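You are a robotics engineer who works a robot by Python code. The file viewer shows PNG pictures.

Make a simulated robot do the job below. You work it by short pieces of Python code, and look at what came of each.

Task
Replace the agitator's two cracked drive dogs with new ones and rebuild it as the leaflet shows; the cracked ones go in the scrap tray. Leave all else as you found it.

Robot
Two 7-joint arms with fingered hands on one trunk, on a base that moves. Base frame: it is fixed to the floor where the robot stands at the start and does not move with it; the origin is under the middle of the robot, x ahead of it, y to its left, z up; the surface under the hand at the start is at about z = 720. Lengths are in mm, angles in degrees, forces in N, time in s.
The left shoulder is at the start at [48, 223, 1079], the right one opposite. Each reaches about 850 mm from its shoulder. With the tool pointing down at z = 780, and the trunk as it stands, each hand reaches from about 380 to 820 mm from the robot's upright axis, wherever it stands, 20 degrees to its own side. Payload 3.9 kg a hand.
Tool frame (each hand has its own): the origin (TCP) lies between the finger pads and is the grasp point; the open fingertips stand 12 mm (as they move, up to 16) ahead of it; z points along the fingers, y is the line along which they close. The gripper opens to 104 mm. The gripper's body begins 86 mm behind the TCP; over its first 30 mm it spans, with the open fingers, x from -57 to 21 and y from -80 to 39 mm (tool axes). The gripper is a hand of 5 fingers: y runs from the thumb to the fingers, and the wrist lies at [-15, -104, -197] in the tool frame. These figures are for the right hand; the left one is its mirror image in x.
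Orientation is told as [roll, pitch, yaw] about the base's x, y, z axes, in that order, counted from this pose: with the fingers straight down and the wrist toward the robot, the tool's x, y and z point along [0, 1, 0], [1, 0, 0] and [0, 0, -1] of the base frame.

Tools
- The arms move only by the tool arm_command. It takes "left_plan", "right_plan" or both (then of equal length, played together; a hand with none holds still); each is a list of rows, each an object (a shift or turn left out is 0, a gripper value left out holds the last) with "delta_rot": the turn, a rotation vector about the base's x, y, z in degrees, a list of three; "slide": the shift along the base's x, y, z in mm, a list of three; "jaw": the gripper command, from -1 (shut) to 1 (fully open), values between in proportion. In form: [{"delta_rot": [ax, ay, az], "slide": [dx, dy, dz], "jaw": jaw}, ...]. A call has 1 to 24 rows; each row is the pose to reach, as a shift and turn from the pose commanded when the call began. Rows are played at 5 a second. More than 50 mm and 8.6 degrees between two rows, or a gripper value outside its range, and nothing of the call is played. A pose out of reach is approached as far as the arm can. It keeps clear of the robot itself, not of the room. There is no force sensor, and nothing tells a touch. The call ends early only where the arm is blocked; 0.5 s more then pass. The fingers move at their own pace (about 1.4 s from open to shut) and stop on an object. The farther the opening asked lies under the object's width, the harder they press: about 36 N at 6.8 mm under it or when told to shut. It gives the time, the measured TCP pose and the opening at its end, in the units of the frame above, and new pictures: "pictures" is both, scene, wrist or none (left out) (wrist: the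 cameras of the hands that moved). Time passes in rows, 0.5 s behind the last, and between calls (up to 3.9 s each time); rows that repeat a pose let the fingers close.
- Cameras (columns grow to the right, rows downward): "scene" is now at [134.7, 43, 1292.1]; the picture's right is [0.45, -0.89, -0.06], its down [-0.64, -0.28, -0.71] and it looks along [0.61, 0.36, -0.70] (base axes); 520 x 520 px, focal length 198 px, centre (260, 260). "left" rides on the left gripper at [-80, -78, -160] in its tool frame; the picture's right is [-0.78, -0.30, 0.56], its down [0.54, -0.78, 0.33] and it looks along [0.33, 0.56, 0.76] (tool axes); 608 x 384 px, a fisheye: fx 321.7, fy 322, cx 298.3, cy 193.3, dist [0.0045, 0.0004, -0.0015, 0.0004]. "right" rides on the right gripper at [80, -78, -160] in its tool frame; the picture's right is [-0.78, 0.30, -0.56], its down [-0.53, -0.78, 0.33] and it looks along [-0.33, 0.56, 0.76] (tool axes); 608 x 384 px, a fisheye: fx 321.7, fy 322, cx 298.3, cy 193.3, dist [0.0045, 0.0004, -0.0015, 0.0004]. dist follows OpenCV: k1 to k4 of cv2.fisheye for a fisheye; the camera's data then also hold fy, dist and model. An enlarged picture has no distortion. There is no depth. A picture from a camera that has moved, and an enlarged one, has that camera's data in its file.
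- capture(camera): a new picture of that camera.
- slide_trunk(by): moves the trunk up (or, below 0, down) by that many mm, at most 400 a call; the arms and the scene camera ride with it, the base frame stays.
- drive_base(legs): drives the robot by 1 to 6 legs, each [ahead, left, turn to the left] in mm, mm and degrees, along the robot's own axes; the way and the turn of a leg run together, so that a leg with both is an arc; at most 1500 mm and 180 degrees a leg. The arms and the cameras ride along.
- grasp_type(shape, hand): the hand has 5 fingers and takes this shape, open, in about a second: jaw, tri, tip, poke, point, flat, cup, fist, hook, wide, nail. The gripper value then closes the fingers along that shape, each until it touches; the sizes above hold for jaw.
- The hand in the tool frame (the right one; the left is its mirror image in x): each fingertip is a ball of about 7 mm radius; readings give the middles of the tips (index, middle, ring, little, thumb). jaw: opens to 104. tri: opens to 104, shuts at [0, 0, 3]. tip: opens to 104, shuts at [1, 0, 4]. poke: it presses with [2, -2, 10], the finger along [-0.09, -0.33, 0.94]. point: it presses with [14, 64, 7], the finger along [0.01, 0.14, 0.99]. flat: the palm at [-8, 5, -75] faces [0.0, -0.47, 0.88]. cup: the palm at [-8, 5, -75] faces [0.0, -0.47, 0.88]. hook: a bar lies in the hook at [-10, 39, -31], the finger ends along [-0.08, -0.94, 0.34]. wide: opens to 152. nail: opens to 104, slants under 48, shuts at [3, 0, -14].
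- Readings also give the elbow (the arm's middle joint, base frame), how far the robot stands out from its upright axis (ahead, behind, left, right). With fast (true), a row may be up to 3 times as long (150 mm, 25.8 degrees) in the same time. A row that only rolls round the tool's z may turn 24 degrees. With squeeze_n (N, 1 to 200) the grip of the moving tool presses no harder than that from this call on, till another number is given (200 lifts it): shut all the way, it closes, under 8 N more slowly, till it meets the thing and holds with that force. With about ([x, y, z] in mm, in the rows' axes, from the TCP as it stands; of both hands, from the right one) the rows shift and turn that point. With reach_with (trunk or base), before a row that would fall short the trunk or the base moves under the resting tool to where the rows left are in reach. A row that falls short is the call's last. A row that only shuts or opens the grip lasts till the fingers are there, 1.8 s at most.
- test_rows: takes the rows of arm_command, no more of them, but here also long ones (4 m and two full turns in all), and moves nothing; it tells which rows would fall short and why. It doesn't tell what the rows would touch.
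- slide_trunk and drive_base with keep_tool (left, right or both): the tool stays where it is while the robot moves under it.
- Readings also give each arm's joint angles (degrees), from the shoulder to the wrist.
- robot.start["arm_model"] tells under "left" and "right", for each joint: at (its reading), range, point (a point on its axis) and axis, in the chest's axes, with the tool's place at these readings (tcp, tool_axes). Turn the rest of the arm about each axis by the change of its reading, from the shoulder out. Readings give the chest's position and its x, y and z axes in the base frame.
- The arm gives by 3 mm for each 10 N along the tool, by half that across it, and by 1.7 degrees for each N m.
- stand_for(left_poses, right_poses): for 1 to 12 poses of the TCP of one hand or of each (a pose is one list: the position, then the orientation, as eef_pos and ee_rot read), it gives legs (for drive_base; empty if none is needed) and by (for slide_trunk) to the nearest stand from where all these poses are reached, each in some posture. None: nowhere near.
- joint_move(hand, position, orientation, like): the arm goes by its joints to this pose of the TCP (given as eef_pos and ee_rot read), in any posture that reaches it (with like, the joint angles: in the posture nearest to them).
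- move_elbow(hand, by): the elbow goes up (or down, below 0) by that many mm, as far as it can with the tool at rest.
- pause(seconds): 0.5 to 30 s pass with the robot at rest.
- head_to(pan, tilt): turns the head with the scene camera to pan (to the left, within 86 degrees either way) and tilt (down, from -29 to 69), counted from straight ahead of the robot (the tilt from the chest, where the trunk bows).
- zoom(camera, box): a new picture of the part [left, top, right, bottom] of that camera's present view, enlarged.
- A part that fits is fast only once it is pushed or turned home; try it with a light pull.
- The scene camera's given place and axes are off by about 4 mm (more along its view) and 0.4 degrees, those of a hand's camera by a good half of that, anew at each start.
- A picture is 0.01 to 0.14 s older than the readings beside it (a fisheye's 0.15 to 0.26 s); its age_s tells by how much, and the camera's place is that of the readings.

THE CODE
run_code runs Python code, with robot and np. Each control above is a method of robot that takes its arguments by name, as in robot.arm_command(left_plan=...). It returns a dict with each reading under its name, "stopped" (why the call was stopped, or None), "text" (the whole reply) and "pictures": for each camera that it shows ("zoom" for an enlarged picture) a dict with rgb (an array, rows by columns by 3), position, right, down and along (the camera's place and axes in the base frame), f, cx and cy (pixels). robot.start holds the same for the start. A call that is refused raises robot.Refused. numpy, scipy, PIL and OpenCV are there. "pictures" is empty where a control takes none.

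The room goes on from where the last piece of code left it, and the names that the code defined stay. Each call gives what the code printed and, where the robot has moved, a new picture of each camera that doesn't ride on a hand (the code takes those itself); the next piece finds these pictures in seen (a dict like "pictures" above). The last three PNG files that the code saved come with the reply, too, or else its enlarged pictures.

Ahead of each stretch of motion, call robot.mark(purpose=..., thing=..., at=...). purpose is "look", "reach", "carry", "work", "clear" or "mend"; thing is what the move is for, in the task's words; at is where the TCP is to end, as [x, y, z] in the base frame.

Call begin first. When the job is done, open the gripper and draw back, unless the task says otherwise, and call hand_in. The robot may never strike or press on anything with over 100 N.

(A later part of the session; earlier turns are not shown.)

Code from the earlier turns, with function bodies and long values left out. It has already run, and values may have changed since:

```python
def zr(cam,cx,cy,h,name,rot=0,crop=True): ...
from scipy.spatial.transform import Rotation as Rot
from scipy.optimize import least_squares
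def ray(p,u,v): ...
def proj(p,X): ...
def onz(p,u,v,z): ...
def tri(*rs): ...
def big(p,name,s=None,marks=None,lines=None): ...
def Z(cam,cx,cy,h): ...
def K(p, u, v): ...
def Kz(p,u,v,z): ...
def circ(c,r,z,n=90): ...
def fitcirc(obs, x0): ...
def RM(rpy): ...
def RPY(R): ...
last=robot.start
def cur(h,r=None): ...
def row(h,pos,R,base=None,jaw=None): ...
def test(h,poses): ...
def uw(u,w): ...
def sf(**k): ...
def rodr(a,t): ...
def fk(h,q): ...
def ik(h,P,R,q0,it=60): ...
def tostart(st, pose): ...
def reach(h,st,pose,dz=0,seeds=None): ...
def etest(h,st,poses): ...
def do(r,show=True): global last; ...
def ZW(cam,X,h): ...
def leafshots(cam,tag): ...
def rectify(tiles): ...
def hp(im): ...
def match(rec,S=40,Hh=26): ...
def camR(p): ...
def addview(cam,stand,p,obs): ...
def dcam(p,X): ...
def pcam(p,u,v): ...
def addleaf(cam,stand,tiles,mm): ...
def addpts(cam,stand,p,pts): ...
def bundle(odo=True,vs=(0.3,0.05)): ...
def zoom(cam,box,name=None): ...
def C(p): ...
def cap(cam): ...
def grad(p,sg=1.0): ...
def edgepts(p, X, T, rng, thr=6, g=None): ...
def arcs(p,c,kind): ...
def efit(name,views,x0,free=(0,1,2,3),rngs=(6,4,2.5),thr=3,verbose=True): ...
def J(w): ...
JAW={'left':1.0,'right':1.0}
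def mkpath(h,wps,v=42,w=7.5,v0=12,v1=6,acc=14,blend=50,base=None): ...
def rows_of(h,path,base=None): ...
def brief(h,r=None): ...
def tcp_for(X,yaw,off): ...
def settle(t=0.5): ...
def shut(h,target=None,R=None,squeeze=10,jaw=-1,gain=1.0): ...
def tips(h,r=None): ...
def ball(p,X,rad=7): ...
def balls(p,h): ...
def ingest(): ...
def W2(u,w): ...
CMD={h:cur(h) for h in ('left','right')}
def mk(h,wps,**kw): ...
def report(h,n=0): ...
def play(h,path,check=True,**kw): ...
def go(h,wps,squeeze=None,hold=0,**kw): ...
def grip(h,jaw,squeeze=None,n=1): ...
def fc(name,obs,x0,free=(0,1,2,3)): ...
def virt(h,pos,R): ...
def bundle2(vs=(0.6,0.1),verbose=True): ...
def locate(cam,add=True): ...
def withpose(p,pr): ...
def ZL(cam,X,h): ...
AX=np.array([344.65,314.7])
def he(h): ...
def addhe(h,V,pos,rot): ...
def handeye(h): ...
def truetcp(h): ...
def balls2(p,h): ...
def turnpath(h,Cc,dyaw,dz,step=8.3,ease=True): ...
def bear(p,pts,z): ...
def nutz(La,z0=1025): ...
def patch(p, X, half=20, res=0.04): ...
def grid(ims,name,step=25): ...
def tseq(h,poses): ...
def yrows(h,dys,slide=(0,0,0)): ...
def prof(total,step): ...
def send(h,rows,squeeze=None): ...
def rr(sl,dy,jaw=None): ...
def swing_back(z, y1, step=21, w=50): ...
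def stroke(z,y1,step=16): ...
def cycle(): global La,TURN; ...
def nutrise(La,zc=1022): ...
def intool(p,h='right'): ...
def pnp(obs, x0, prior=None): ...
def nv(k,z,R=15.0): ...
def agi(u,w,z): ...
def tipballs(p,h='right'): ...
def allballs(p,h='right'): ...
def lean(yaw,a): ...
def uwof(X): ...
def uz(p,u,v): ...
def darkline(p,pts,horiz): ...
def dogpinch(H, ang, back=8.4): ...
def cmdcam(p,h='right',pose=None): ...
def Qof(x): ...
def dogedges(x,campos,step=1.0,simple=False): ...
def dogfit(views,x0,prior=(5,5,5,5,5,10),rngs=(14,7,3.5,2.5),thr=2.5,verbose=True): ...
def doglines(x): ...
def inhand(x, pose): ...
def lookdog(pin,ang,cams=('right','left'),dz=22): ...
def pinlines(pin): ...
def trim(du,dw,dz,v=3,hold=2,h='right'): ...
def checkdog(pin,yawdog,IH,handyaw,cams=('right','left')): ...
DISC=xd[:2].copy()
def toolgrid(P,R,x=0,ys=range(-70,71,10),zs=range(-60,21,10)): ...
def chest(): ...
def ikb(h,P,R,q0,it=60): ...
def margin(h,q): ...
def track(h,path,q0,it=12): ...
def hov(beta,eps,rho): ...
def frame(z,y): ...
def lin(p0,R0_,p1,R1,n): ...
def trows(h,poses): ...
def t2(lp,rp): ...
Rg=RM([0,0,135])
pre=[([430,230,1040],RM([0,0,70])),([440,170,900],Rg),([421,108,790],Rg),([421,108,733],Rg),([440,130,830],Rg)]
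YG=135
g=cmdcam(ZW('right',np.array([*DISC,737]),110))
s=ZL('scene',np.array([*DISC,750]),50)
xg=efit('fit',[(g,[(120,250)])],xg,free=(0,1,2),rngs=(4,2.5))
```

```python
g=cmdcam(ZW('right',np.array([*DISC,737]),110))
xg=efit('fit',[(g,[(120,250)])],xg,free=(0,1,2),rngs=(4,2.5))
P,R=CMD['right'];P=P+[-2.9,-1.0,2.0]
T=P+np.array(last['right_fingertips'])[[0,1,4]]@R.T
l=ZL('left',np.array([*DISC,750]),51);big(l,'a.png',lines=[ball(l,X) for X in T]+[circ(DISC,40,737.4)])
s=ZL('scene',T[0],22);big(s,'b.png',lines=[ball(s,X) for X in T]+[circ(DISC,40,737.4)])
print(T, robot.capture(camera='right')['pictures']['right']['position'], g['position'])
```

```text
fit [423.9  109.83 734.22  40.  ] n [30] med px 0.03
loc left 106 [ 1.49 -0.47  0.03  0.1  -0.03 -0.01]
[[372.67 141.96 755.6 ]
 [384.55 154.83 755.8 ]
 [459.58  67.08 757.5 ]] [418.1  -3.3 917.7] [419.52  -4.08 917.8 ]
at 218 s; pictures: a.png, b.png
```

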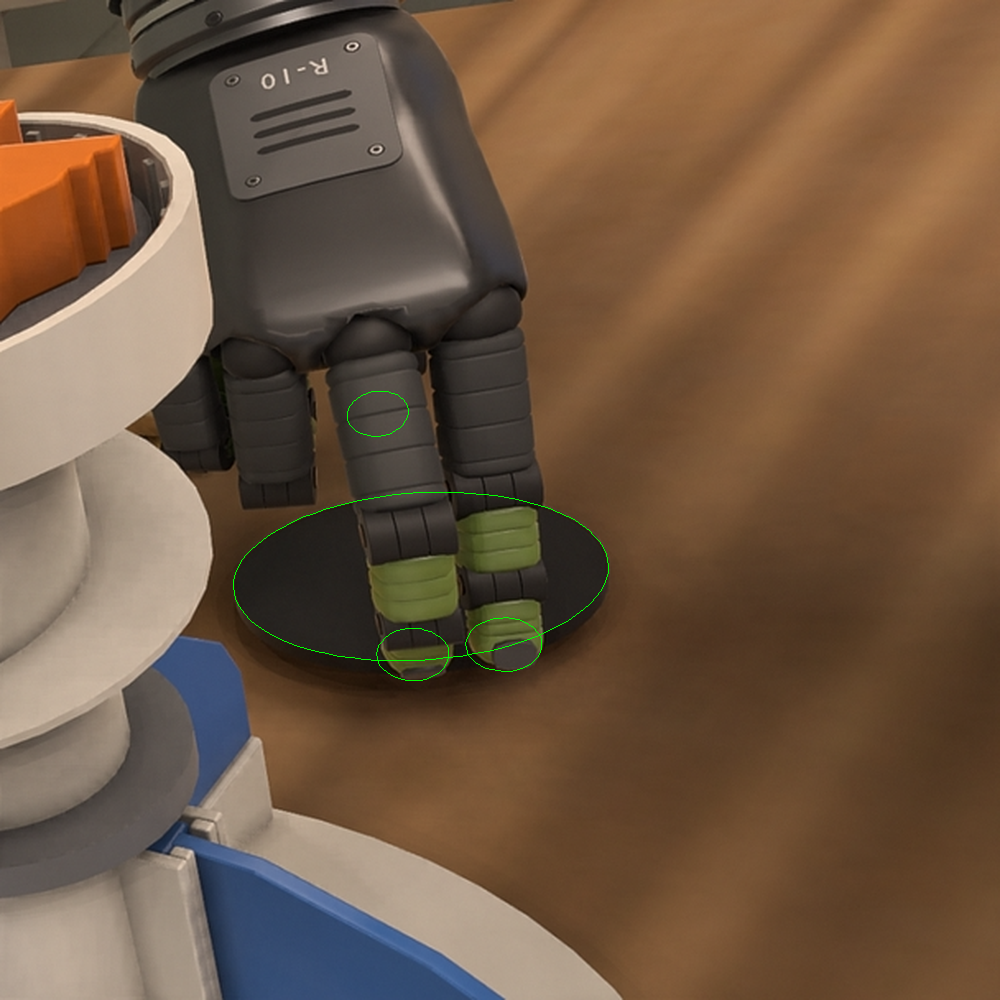

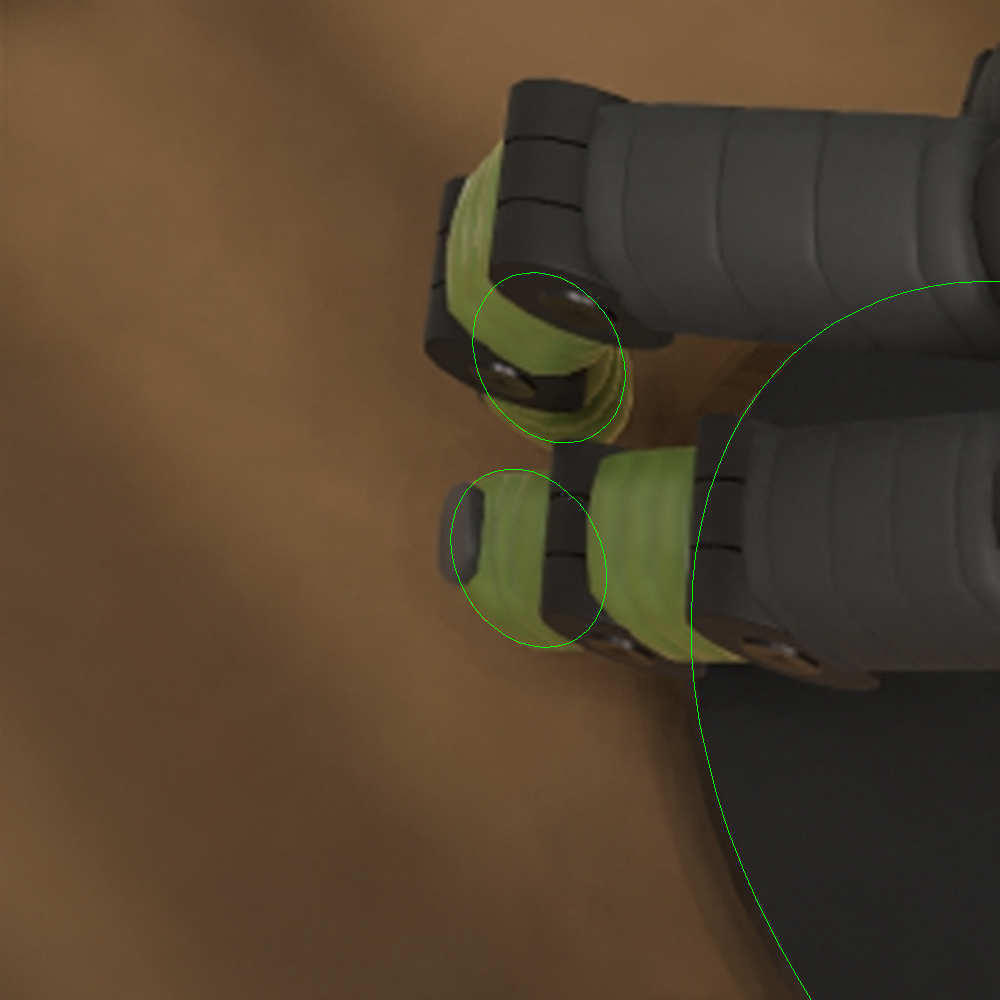

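```python
go('right',[dict(p=[423.9,109.6,732.0],jaw=J(96))],v=10,v0=6,v1=3,hold=1)
g=cmdcam(ZW('right',np.array([*DISC,737]),120))
xg=efit('fit',[(g,[(120,250)])],xg,free=(0,1,2),rngs=(10,4,2.5))
big(g,'a.png',lines=[circ(xg,40,xg[2]),circ(xg,9.5,xg[2]),circ(xg,40,xg[2]-4.85)])
P,R=CMD['right'];print('disc top in tool',R.T@(xg[:3]-P))
P=P+(np.array([*DISC,737.4])-xg[:3]);print('true tcp',P,last['right_fingertips'])
T=P+np.array(last['right_fingertips'])[[0,1,4]]@R.T
l=ZL('left',np.array([*DISC,740]),51);big(l,'b.png',lines=[ball(l,X) for X in T]+[circ(DISC,40,737.4)])
```

```text
right cmd [423.9 109.6 732. ] [  0.   0. 135.] | meas-cmd [-2.9 -0.9  1.6] [-0.07  0.07  0.  ] | w 97.0 q [76.9, 55.5, -99.6, 128.4, 78.7, -42.3, -24.4] t 219.1 rows 4 stopped None
fit [422.95 113.83 732.78  40.  ] n [24] med px 0.19
disc top in tool [-2.32  3.67 -0.78]
true tcp [422.13 104.15 736.62] [[9.0, 52.4, 4.4], [-8.9, 54.8, 3.7], [-24.6, -6.2, -56.1], [-36.7, -7.7, -62.7], [0.0, -56.4, 3.5]]
loc left 106 [ 1.49 -0.51  0.15  0.1  -0.03 -0.01]
at 219 s; pictures: scene, a.png, b.png
```

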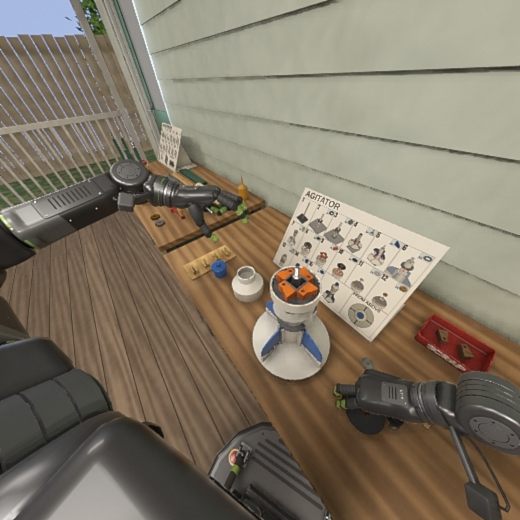

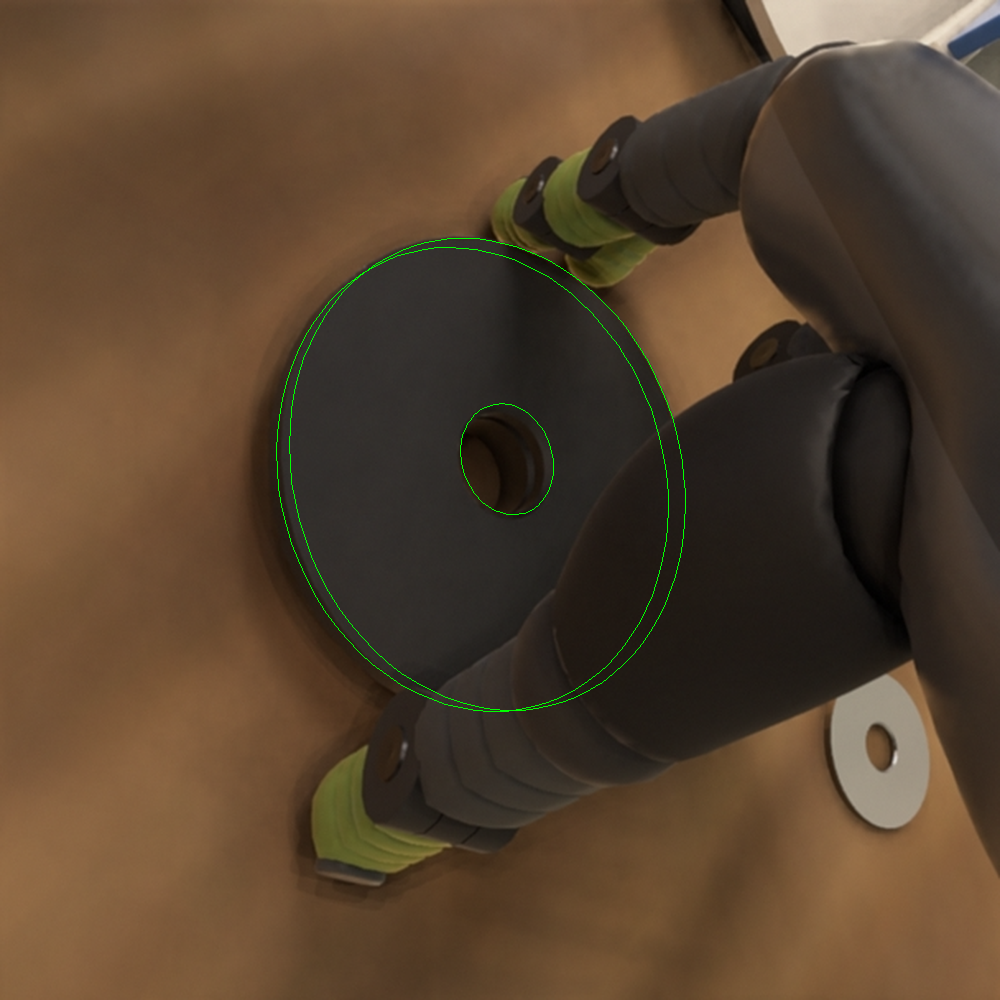

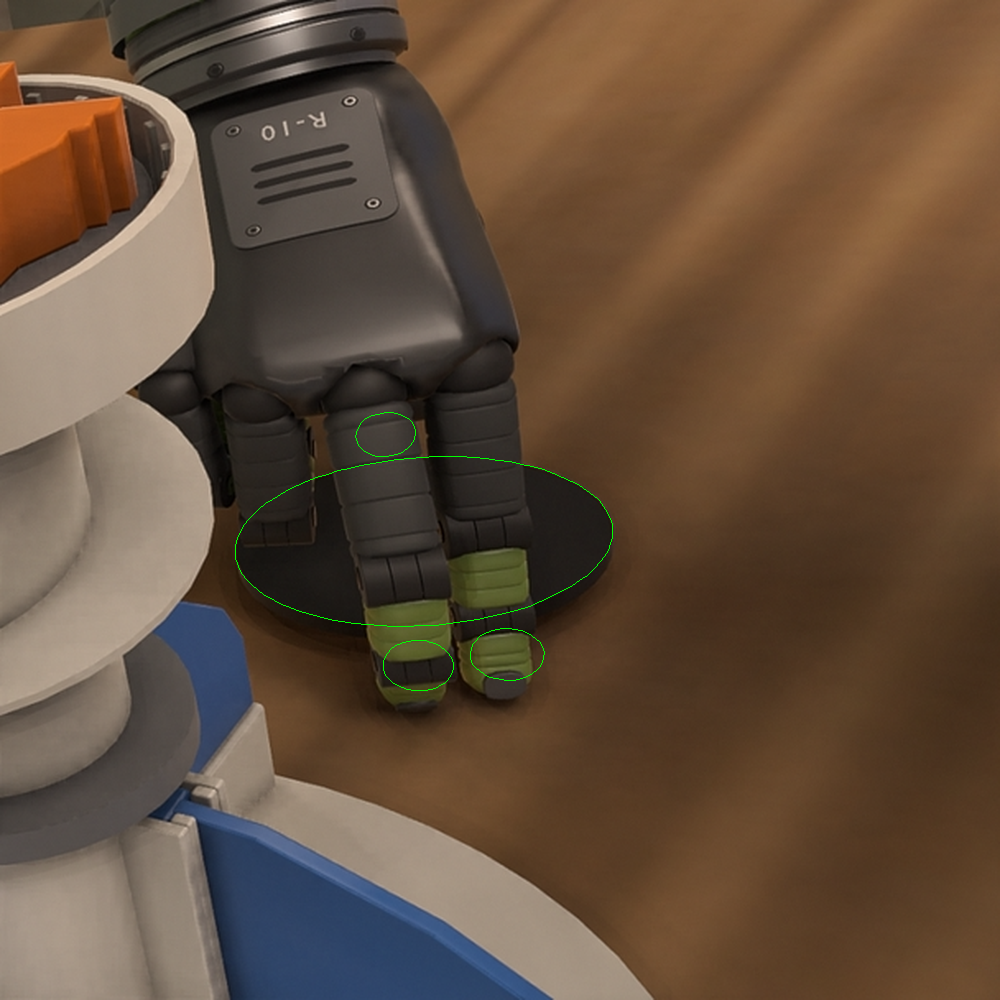

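```python
grip('right',-1,14,3)
g0=intool(ZW('right',np.array([*DISC,737]),120));big(g0,'a.png')
go('right',[dict(p=CMD['right'][0]+[0,0,25])],v=10,v0=4,v1=6,hold=1)
print(last['right_fingertips'])
g1=intool(ZW('right',cur('right')[0]+[0,0,3],120));big(g1,'b.png')
l=ZL('left',cur('right')[0],51);big(l,'c.png',lines=[circ(DISC,40,762.4),circ(DISC,40,757.5)])
```

```text
right cmd [423.9 109.6 732. ] [  0.   0. 135.] | meas-cmd [-3.   0.   1.5] [-0.07  0.07  0.  ] | w 75.9 q [76.9, 55.3, -99.6, 128.1, 78.9, -42.3, -24.4] t 221.6 rows 0 stopped None
  tips [[9.5, 48.2, 5.9], [-8.9, 38.7, 3.2], [-24.5, -6.2, -64.8], [-35.7, -6.0, -69.7], [-0.7, -41.8, 3.5]]
right cmd [423.9 109.6 757. ] [  0.   0. 135.] | meas-cmd [-2.3  1.2  0.4] [-0.07  0.07  0.  ] | w 74.5 q [79.5, 56.0, -97.6, 130.2, 81.6, -44.8, -23.3] t 222.7 rows 4 stopped None
[[9.1, 49.5, 5.9], [-9.4, 38.3, 4.0], [-24.4, -2.9, -64.5], [-36.6, -6.1, -70.7], [0.4, -41.5, 3.3]]
loc left 106 [ 1.37 -0.63  0.08  0.13 -0.04 -0.  ]
at 223 s; pictures: scene, a.png, b.png, c.png
```

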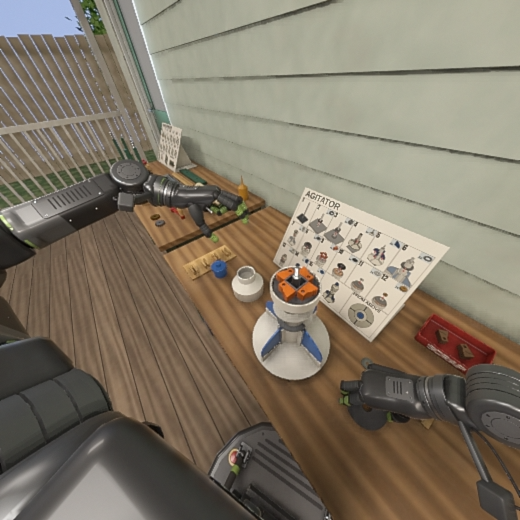

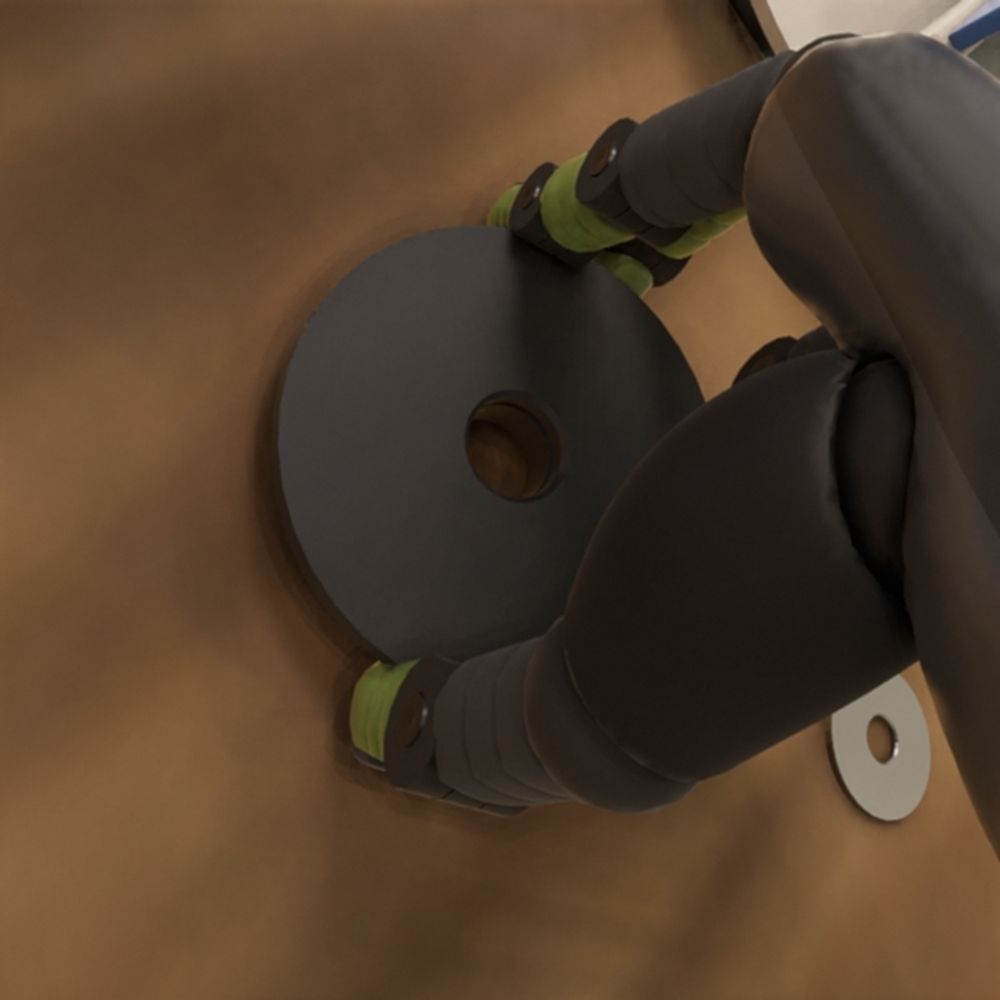

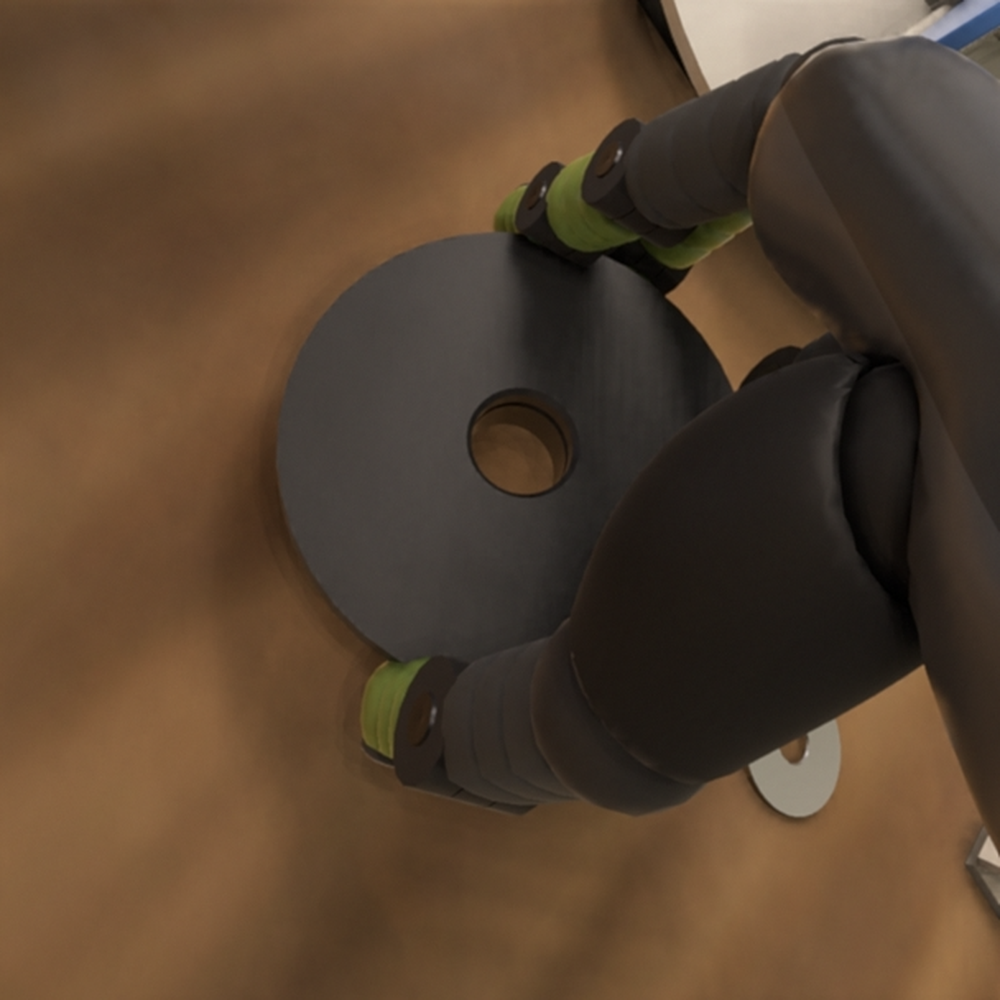

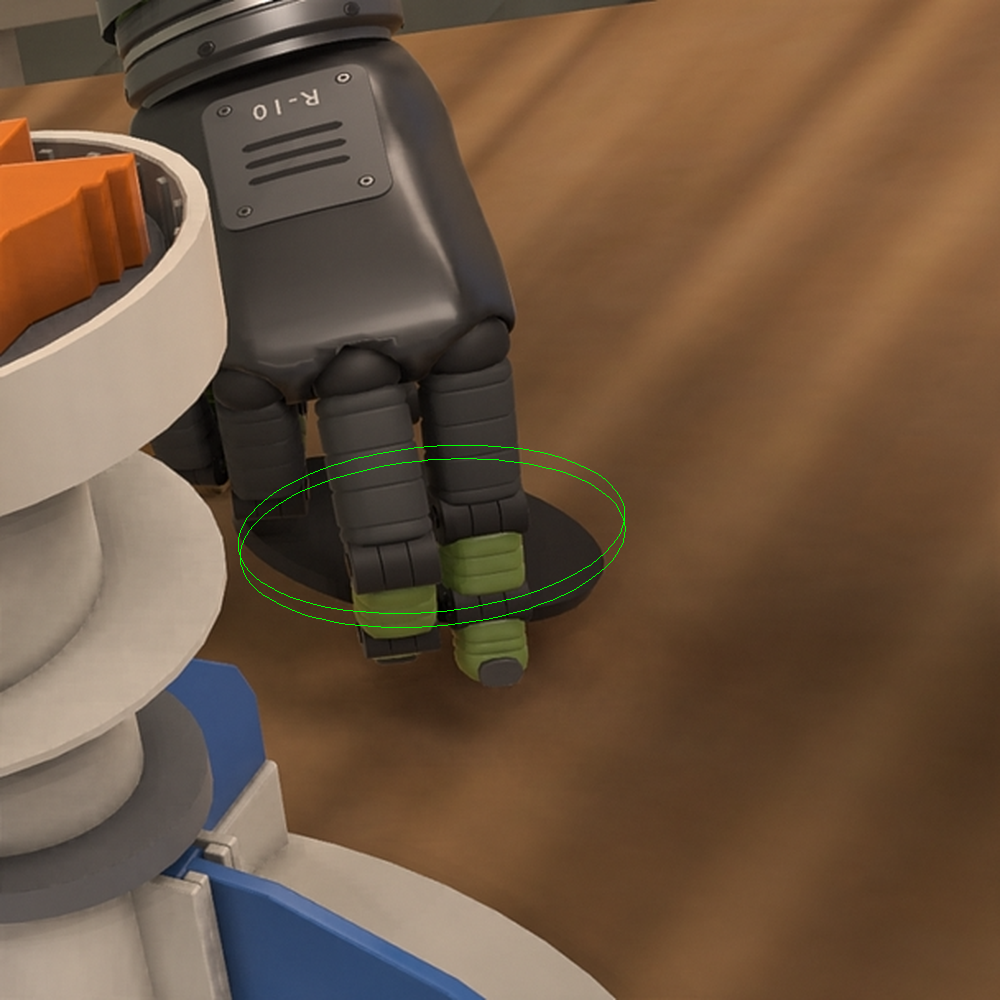

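```python
def discpts(x,r,dz,a=None):
    a=np.linspace(0,2*np.pi,91) if a is None else a
    Q=Rot.from_rotvec([x[3],x[4],0],degrees=True).as_matrix()
    return x[:3]+np.c_[r*np.cos(a),r*np.sin(a),np.full(len(a),dz)]@Q.T
P=cur('right')[0]
g2=intool(ZW('right',P+[0,0,3],120));big(g2,'a.png')
l=ZL('left',P,51);big(l,'b.png')
s=ZL('scene',P,45);big(s,'c.png')
print(np.abs(g2['rgb'].astype(float)-g1['rgb']).mean(), g2.get('age_s'))
```

```text
loc scene 126 [ 0.2   0.1   0.02 -0.03 -0.02  0.  ]
1.001120837661588 0.192
at 223 s; pictures: a.png, b.png, c.png
```

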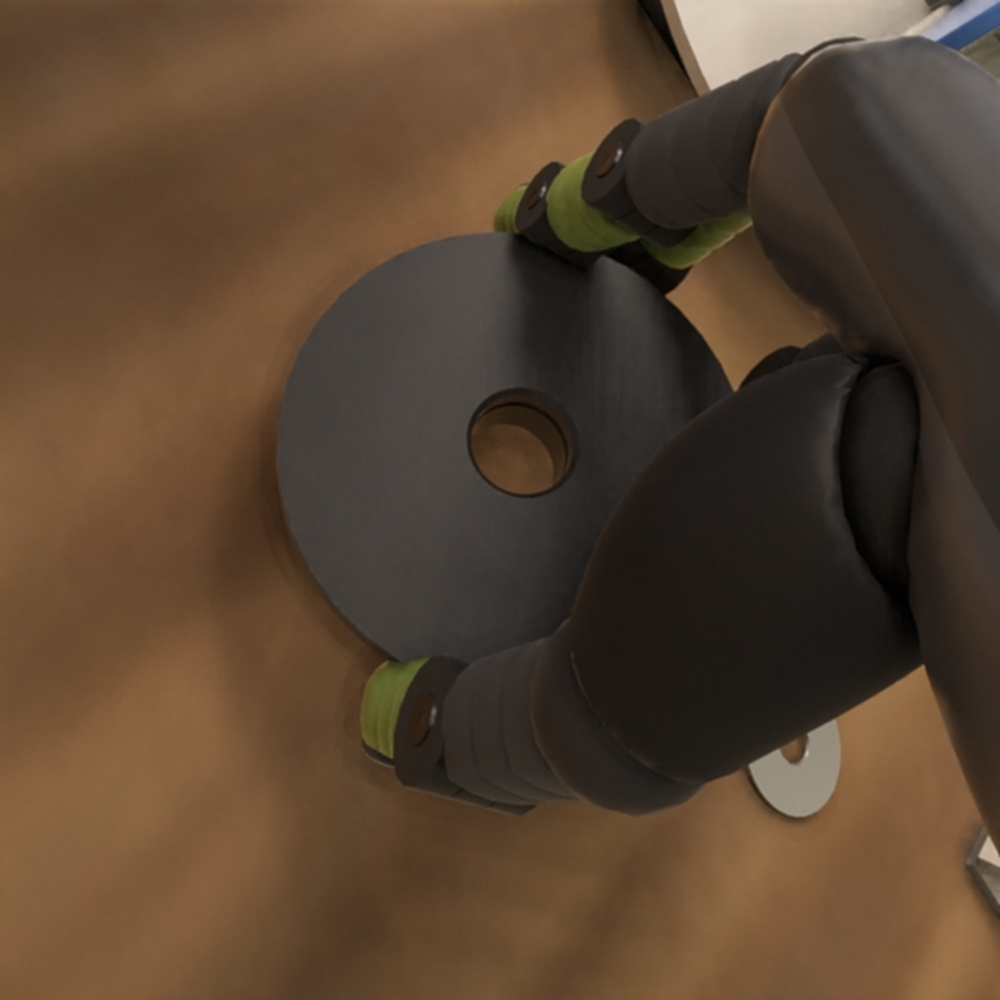

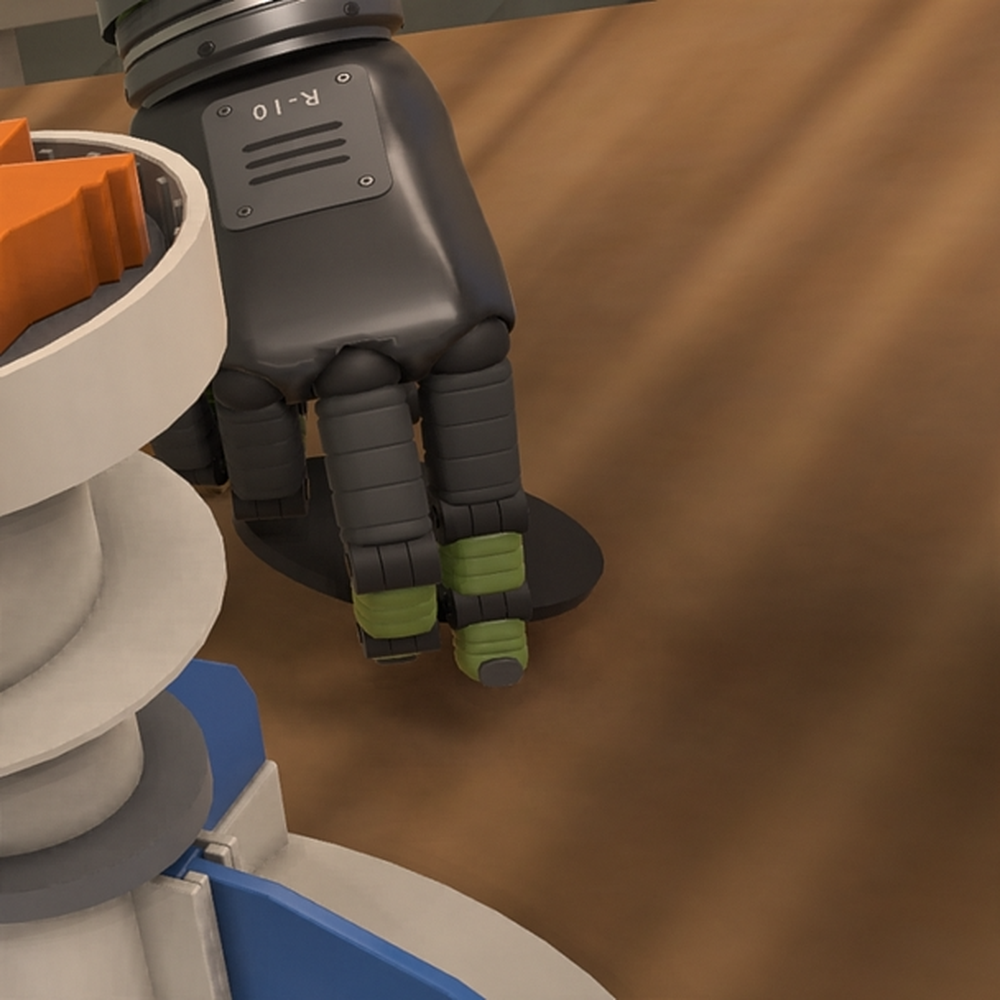

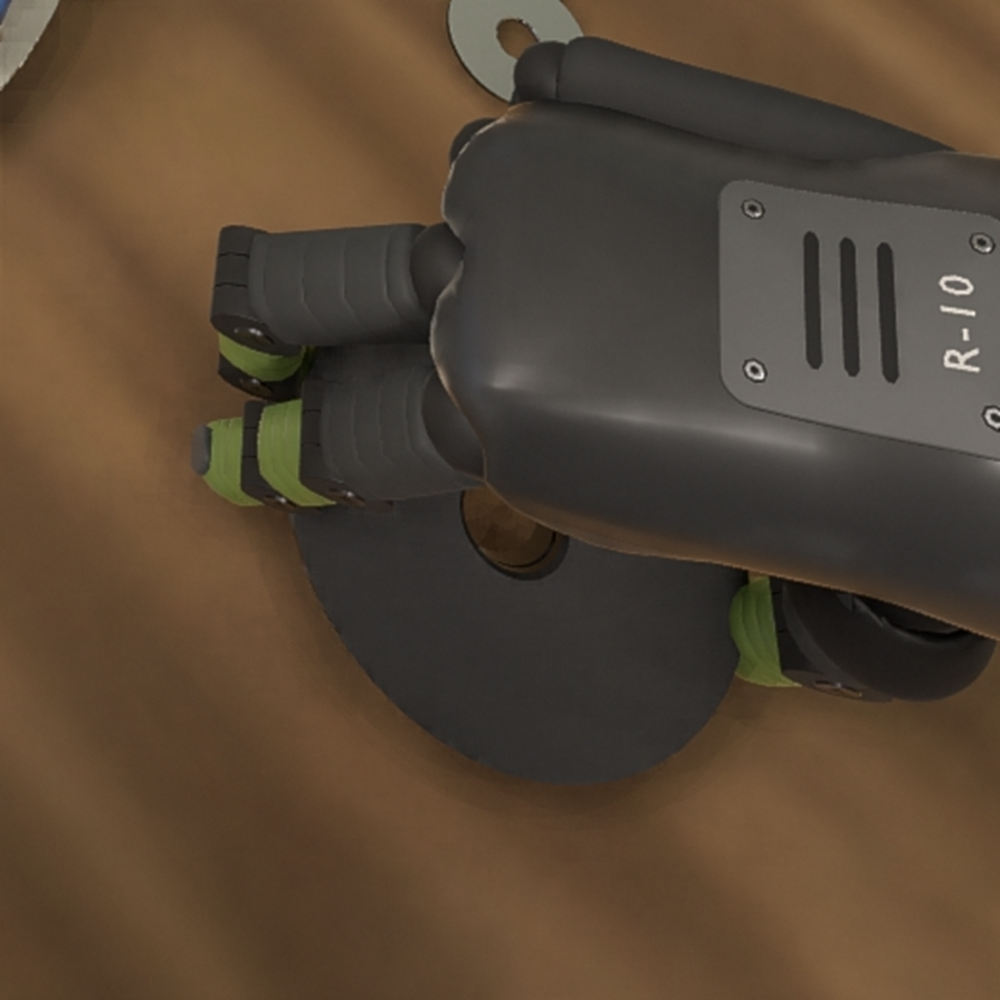

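```python
def fitdisc(obs,x0,name='disc',prior=None):
    """obs: (picture,r,dz,[px]) ; x=centre of the flat face, tilt rx, ry"""
    def res(x):
        out=[]
        for p,r,dz,pts in obs:
            uv=proj(p,discpts(x,r,dz,np.linspace(0,2*np.pi,1441)))*1000/p['rgb'].shape[1]
            for u,v in pts:
                d=np.hypot(uv[:,0]-u,uv[:,1]-v);i=min(d.argmin(),1439);t=uv[i+1]-uv[i];t/=np.linalg.norm(t)
                out.append(t[0]*(v-uv[i,1])-t[1]*(u-uv[i,0]))
        return np.array(out)
    s_=least_squares(res,np.array(x0,float),diff_step=None,x_scale=1,loss='soft_l1',f_scale=2);print(name,s_.x,'res',np.abs(s_.fun).max().round(1),np.abs(s_.fun).mean().round(1));return s_.x
Pt=CMD['right'][0]+[-2.6,0,1.5];Rt=CMD['right'][1]
g=cmdcam(g2,'right',(Pt,Rt))
obs=[(g,40,0,[(480,233),(400,255),(330,310),(290,385),(277,460),(290,530),(330,600),(385,655),(620,262),(700,330),(730,385)]),
     (g,9.5,0,[(468,440),(520,388),(578,445),(525,497)]),
     (l,40,0,[(315,457),(540,495),(590,530)]),(l,40,-4.85,[(560,612),(300,585),(250,548)]),
     (s,40,0,[(295,520),(330,620),(420,725),(560,785),(660,760),(730,675)])]
xD=fitdisc(obs,[421,110,768,15,-10])
Q=Rot.from_rotvec([xD[3],xD[4],0],degrees=True).as_matrix()
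print('centre in tool',Rt.T@(xD[:3]-Pt),'hub dir in tool',Rt.T@(-Q[:,2]))
for p,n in zip((g,l,s),'abc'): big(p,n+'.png',lines=[discpts(xD,40,0),discpts(xD,40,-4.85),discpts(xD,9.5,0)])
```

```text
disc [419.53 111.77 765.01  18.28 -12.36] res 4.8 1.7
centre in tool [-0.29  2.78 -6.51] hub dir in tool [-0.37  0.07  0.93]
at 223 s; pictures: a.png, b.png, c.png
```

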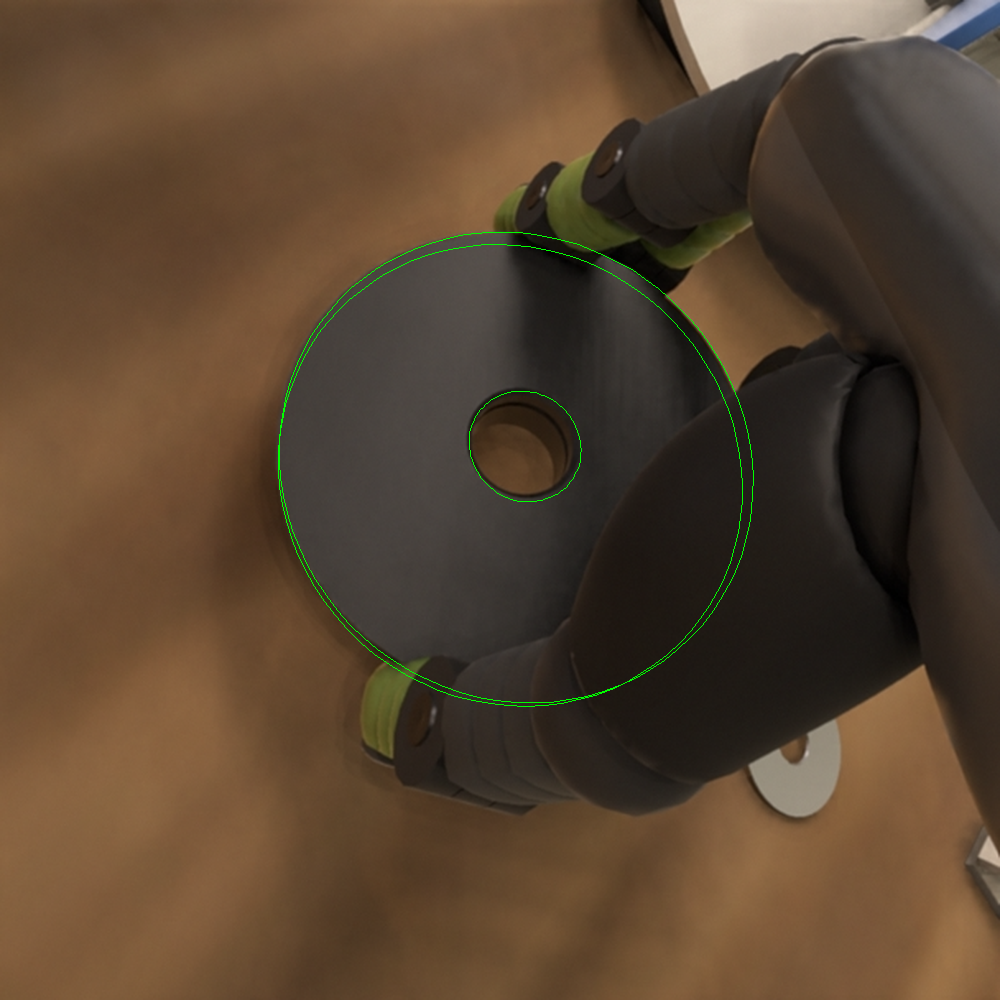

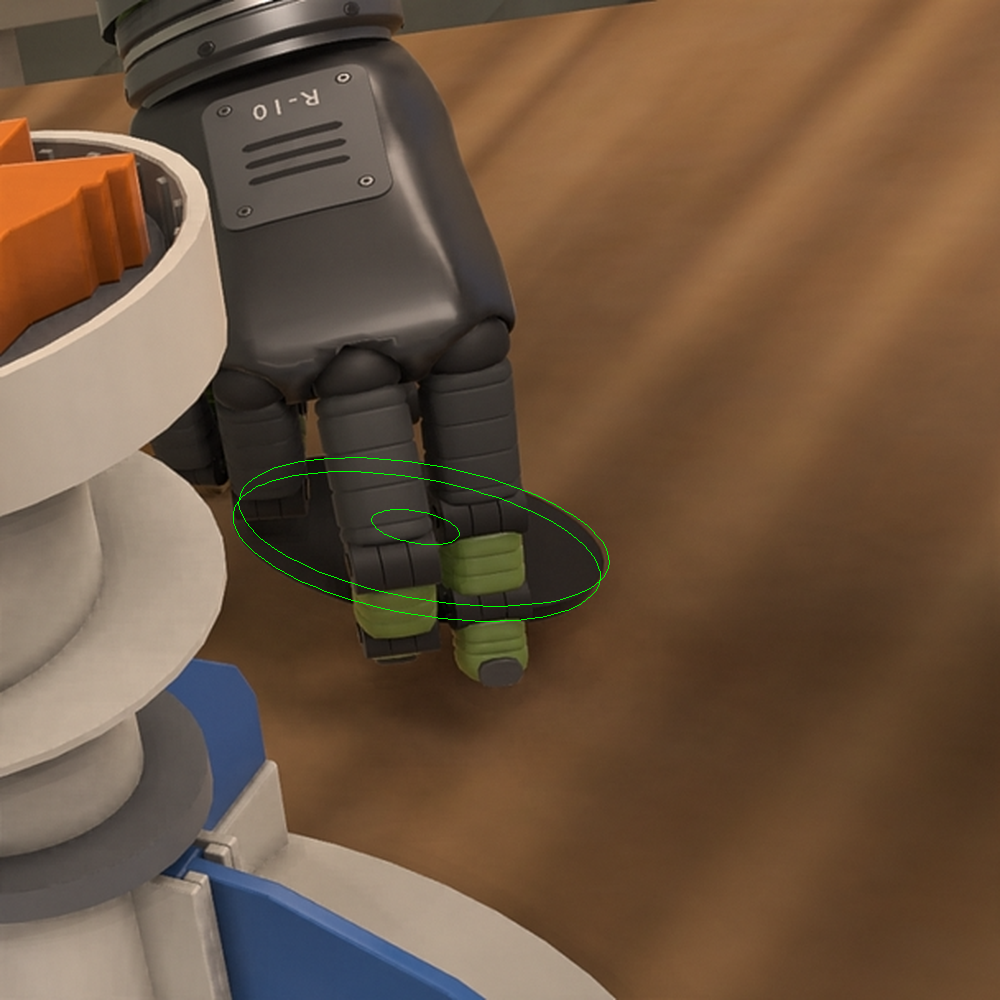

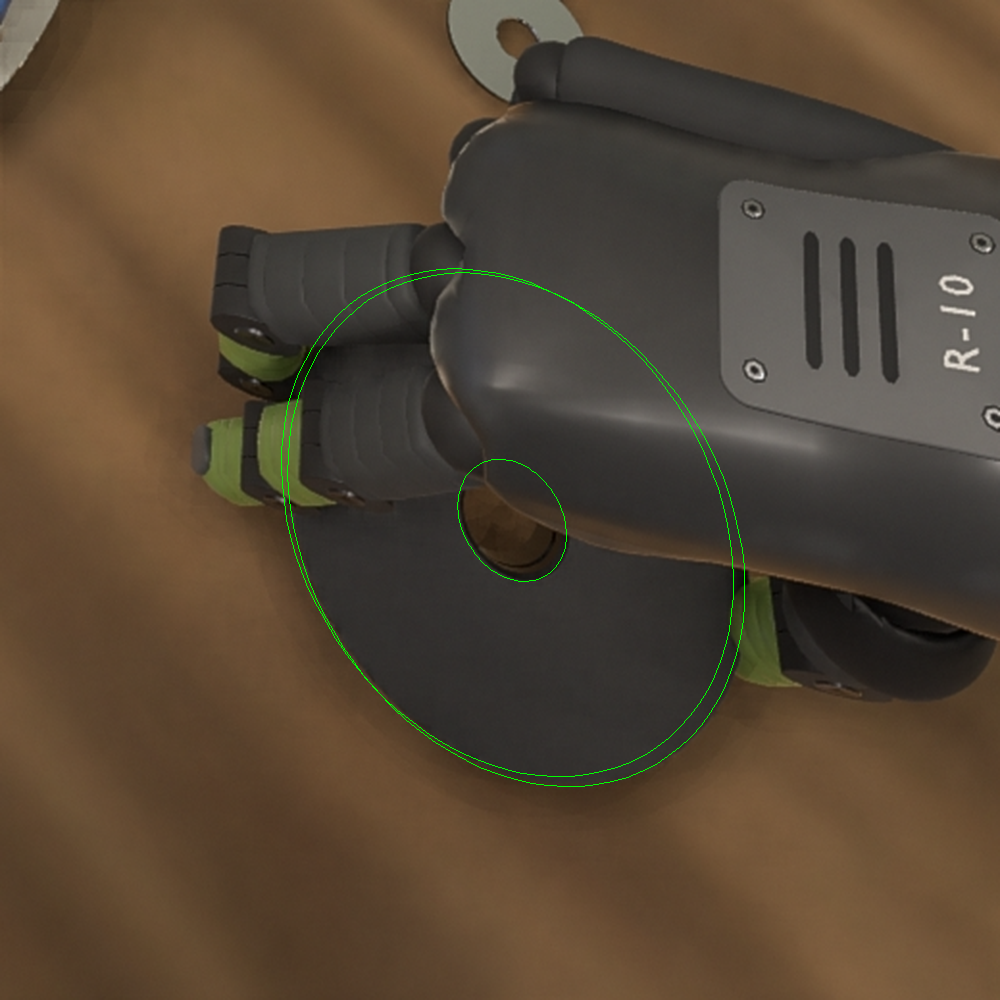

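```python
def inhand_disc(xD,Pt,Rt):
    Q=Rot.from_rotvec([xD[3],xD[4],0],degrees=True).as_matrix();n=Rt.T@(-Q[:,2]);c=Rt.T@(xD[:3]-Pt)+2.4*n
    y=np.array([0,1.,0]);y-=n*(y@n);y/=np.linalg.norm(y);return c,frame(n,y)
cR,FR=inhand_disc(xD,Pt,Rt);print(cR,FR)
def plan_ho(H,beta,eps,rho,rl):
    d,y=hov(beta,eps,rho);Rr=frame(d,y)@FR.T;Pr=np.array(H,float)-Rr@cR
    _,yl=hov(beta,eps,rl);Rl=frame(-d,yl);return Pr,Rr,np.array(H,float),Rl,d
for H in ([490,255,1140],[500,250,1120]):
  for prm in ((120,0,40,115),(120,0,30,105),(125,5,40,115),(120,-5,40,115),(115,0,45,120)):
    Pr,Rr,Pl,Rl,d=plan_ho(H,*prm)
    rp=[([440,130,830],Rg)]+lin([440,130,830],Rg,Pr,Rr,4)+[(Pr,Rr)]*2+[(Pr-Rr[:,2]*80,Rr)]*4
    lp=[CMD['left']]+lin(*CMD['left'],Pl+d*100+[0,0,30],Rl,3)+[(Pl+d*50,Rl),(Pl-d*3,Rl),(Pl-d*3,Rl),(Pl-d*3,Rl)]+lin(Pl,Rl,[*AX,1075],RM([0,0,-18]),2)+[([*AX,995],RM([0,0,-18]))]
    o=track('right',lin(*CMD['right'],[440,130,830],Rg,2)+lin([440,130,830],Rg,Pr,Rr,12),last['right_joint angles'],it=8)
    print(H,prm,t2(lp,rp),'| toolz',Rr[:,2],'q',o[-1][0].round(),'elbow',o[-1][2][3].round(),'wrist',o[-1][2][5].round())
```

```text
[-1.17  2.95 -4.28] [[ 0.93  0.03 -0.37]
 [ 0.    1.    0.07]
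 [ 0.37 -0.07  0.93]]
[490, 255, 1140] (120, 0, 40, 115) every row is in reach | toolz [-0.75  0.64  0.19] q [ 37.  20. -18. 115. 128. -27. -17.] elbow [ 515. -123.  820.] wrist [ 584.  100. 1013.]
[490, 255, 1140] (120, 0, 30, 105) every row is in reach | toolz [-0.77  0.63  0.13] q [ 38.  16. -15. 110. 130. -37. -27.] elbow [ 510. -100.  819.] wrist [ 603.  111. 1016.]
[490, 255, 1140] (125, 5, 40, 115) every row is in reach | toolz [-0.79  0.56  0.27] q [ 35.  12. -14. 110. 130. -36. -19.] elbow [484. -90. 805.] wrist [590. 118. 998.]
[490, 255, 1140] (120, -5, 40, 115) every row is in reach | toolz [-0.75  0.65  0.11] q [ 40.  27. -22. 116. 127. -24. -12.] elbow [ 544. -144.  843.] wrist [ 589.   91. 1030.]
[490, 255, 1140] (115, 0, 45, 120) every row is in reach | toolz [-0.67  0.71  0.21] q [ 36.  26. -24. 120. 125. -13. -11.] elbow [ 528. -150.  828.] wrist [ 560.   88. 1013.]
[500, 250, 1120] (120, 0, 40, 115) every row is in reach | toolz [-0.75  0.64  0.19] q [ 34.  19. -15. 113. 129. -32. -20.] elbow [ 500. -126.  809.] wrist [594.  95. 993.]
[500, 250, 1120] (120, 0, 30, 105) every row is in reach | toolz [-0.77  0.63  0.13] q [ 36.  16. -13. 108. 131. -42. -30.] elbow [ 499. -105.  811.] wrist [613. 106. 996.]
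[500, 250, 1120] (125, 5, 40, 115) every row is in reach | toolz [-0.79  0.56  0.27] q [ 33.  11. -11. 108. 131. -41. -22.] elbow [473. -95. 798.] wrist [600. 113. 978.]
[500, 250, 1120] (120, -5, 40, 115) every row is in reach | toolz [-0.75  0.65  0.11] q [ 37.  25. -19. 114. 129. -29. -16.] elbow [ 529. -147.  829.] wrist [ 599.   86. 1010.]
[500, 250, 1120] (115, 0, 45, 120) every row is in reach | toolz [-0.67  0.71  0.21] q [ 32.  23. -19. 119. 126. -19. -16.] elbow [ 507. -151.  812.] wrist [570.  83. 993.]
at 223 s; pictures: scene
```

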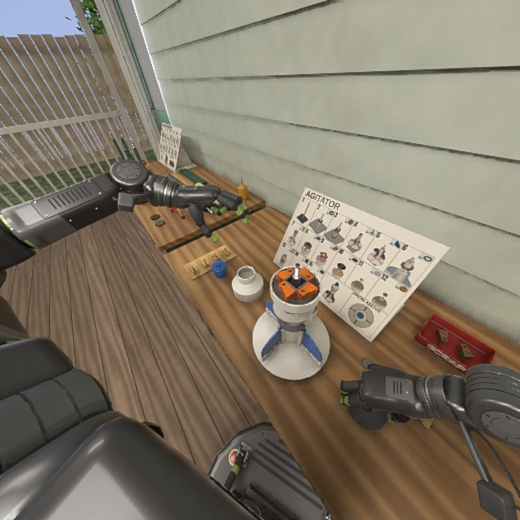

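```python
do(robot.grasp_type(shape='tip',hand='left'),False);JAW['left']=1.0
g3=intool(ZW('right',cur('right')[0]+[0,0,3],120))
gg=cmdcam(g3,'right',(Pt,Rt));big(gg,'a.png',lines=[discpts(xD,40,0),discpts(xD,9.5,0)])
l=ZL('left',cur('right')[0],51);big(l,'b.png',lines=[discpts(xD,40,0),discpts(xD,40,-4.85)])
print(last['clock'],last['right_fingertips'],last['left_fingertips'],last['left_gripper_width'])
```

```text
loc left 103 [ 1.46 -0.58  0.    0.12 -0.03 -0.  ]
223.6 [[9.1, 49.5, 5.9], [-9.4, 38.3, 4.0], [-24.4, -2.9, -64.5], [-36.6, -6.1, -70.7], [0.4, -41.5, 3.3]] [[0.3, 59.0, 2.6], [8.8, -4.4, -46.5], [25.1, -6.3, -55.5], [35.9, -8.8, -62.2], [0.0, -59.0, 2.7]] 99.1
at 224 s; pictures: scene, a.png, b.png
```

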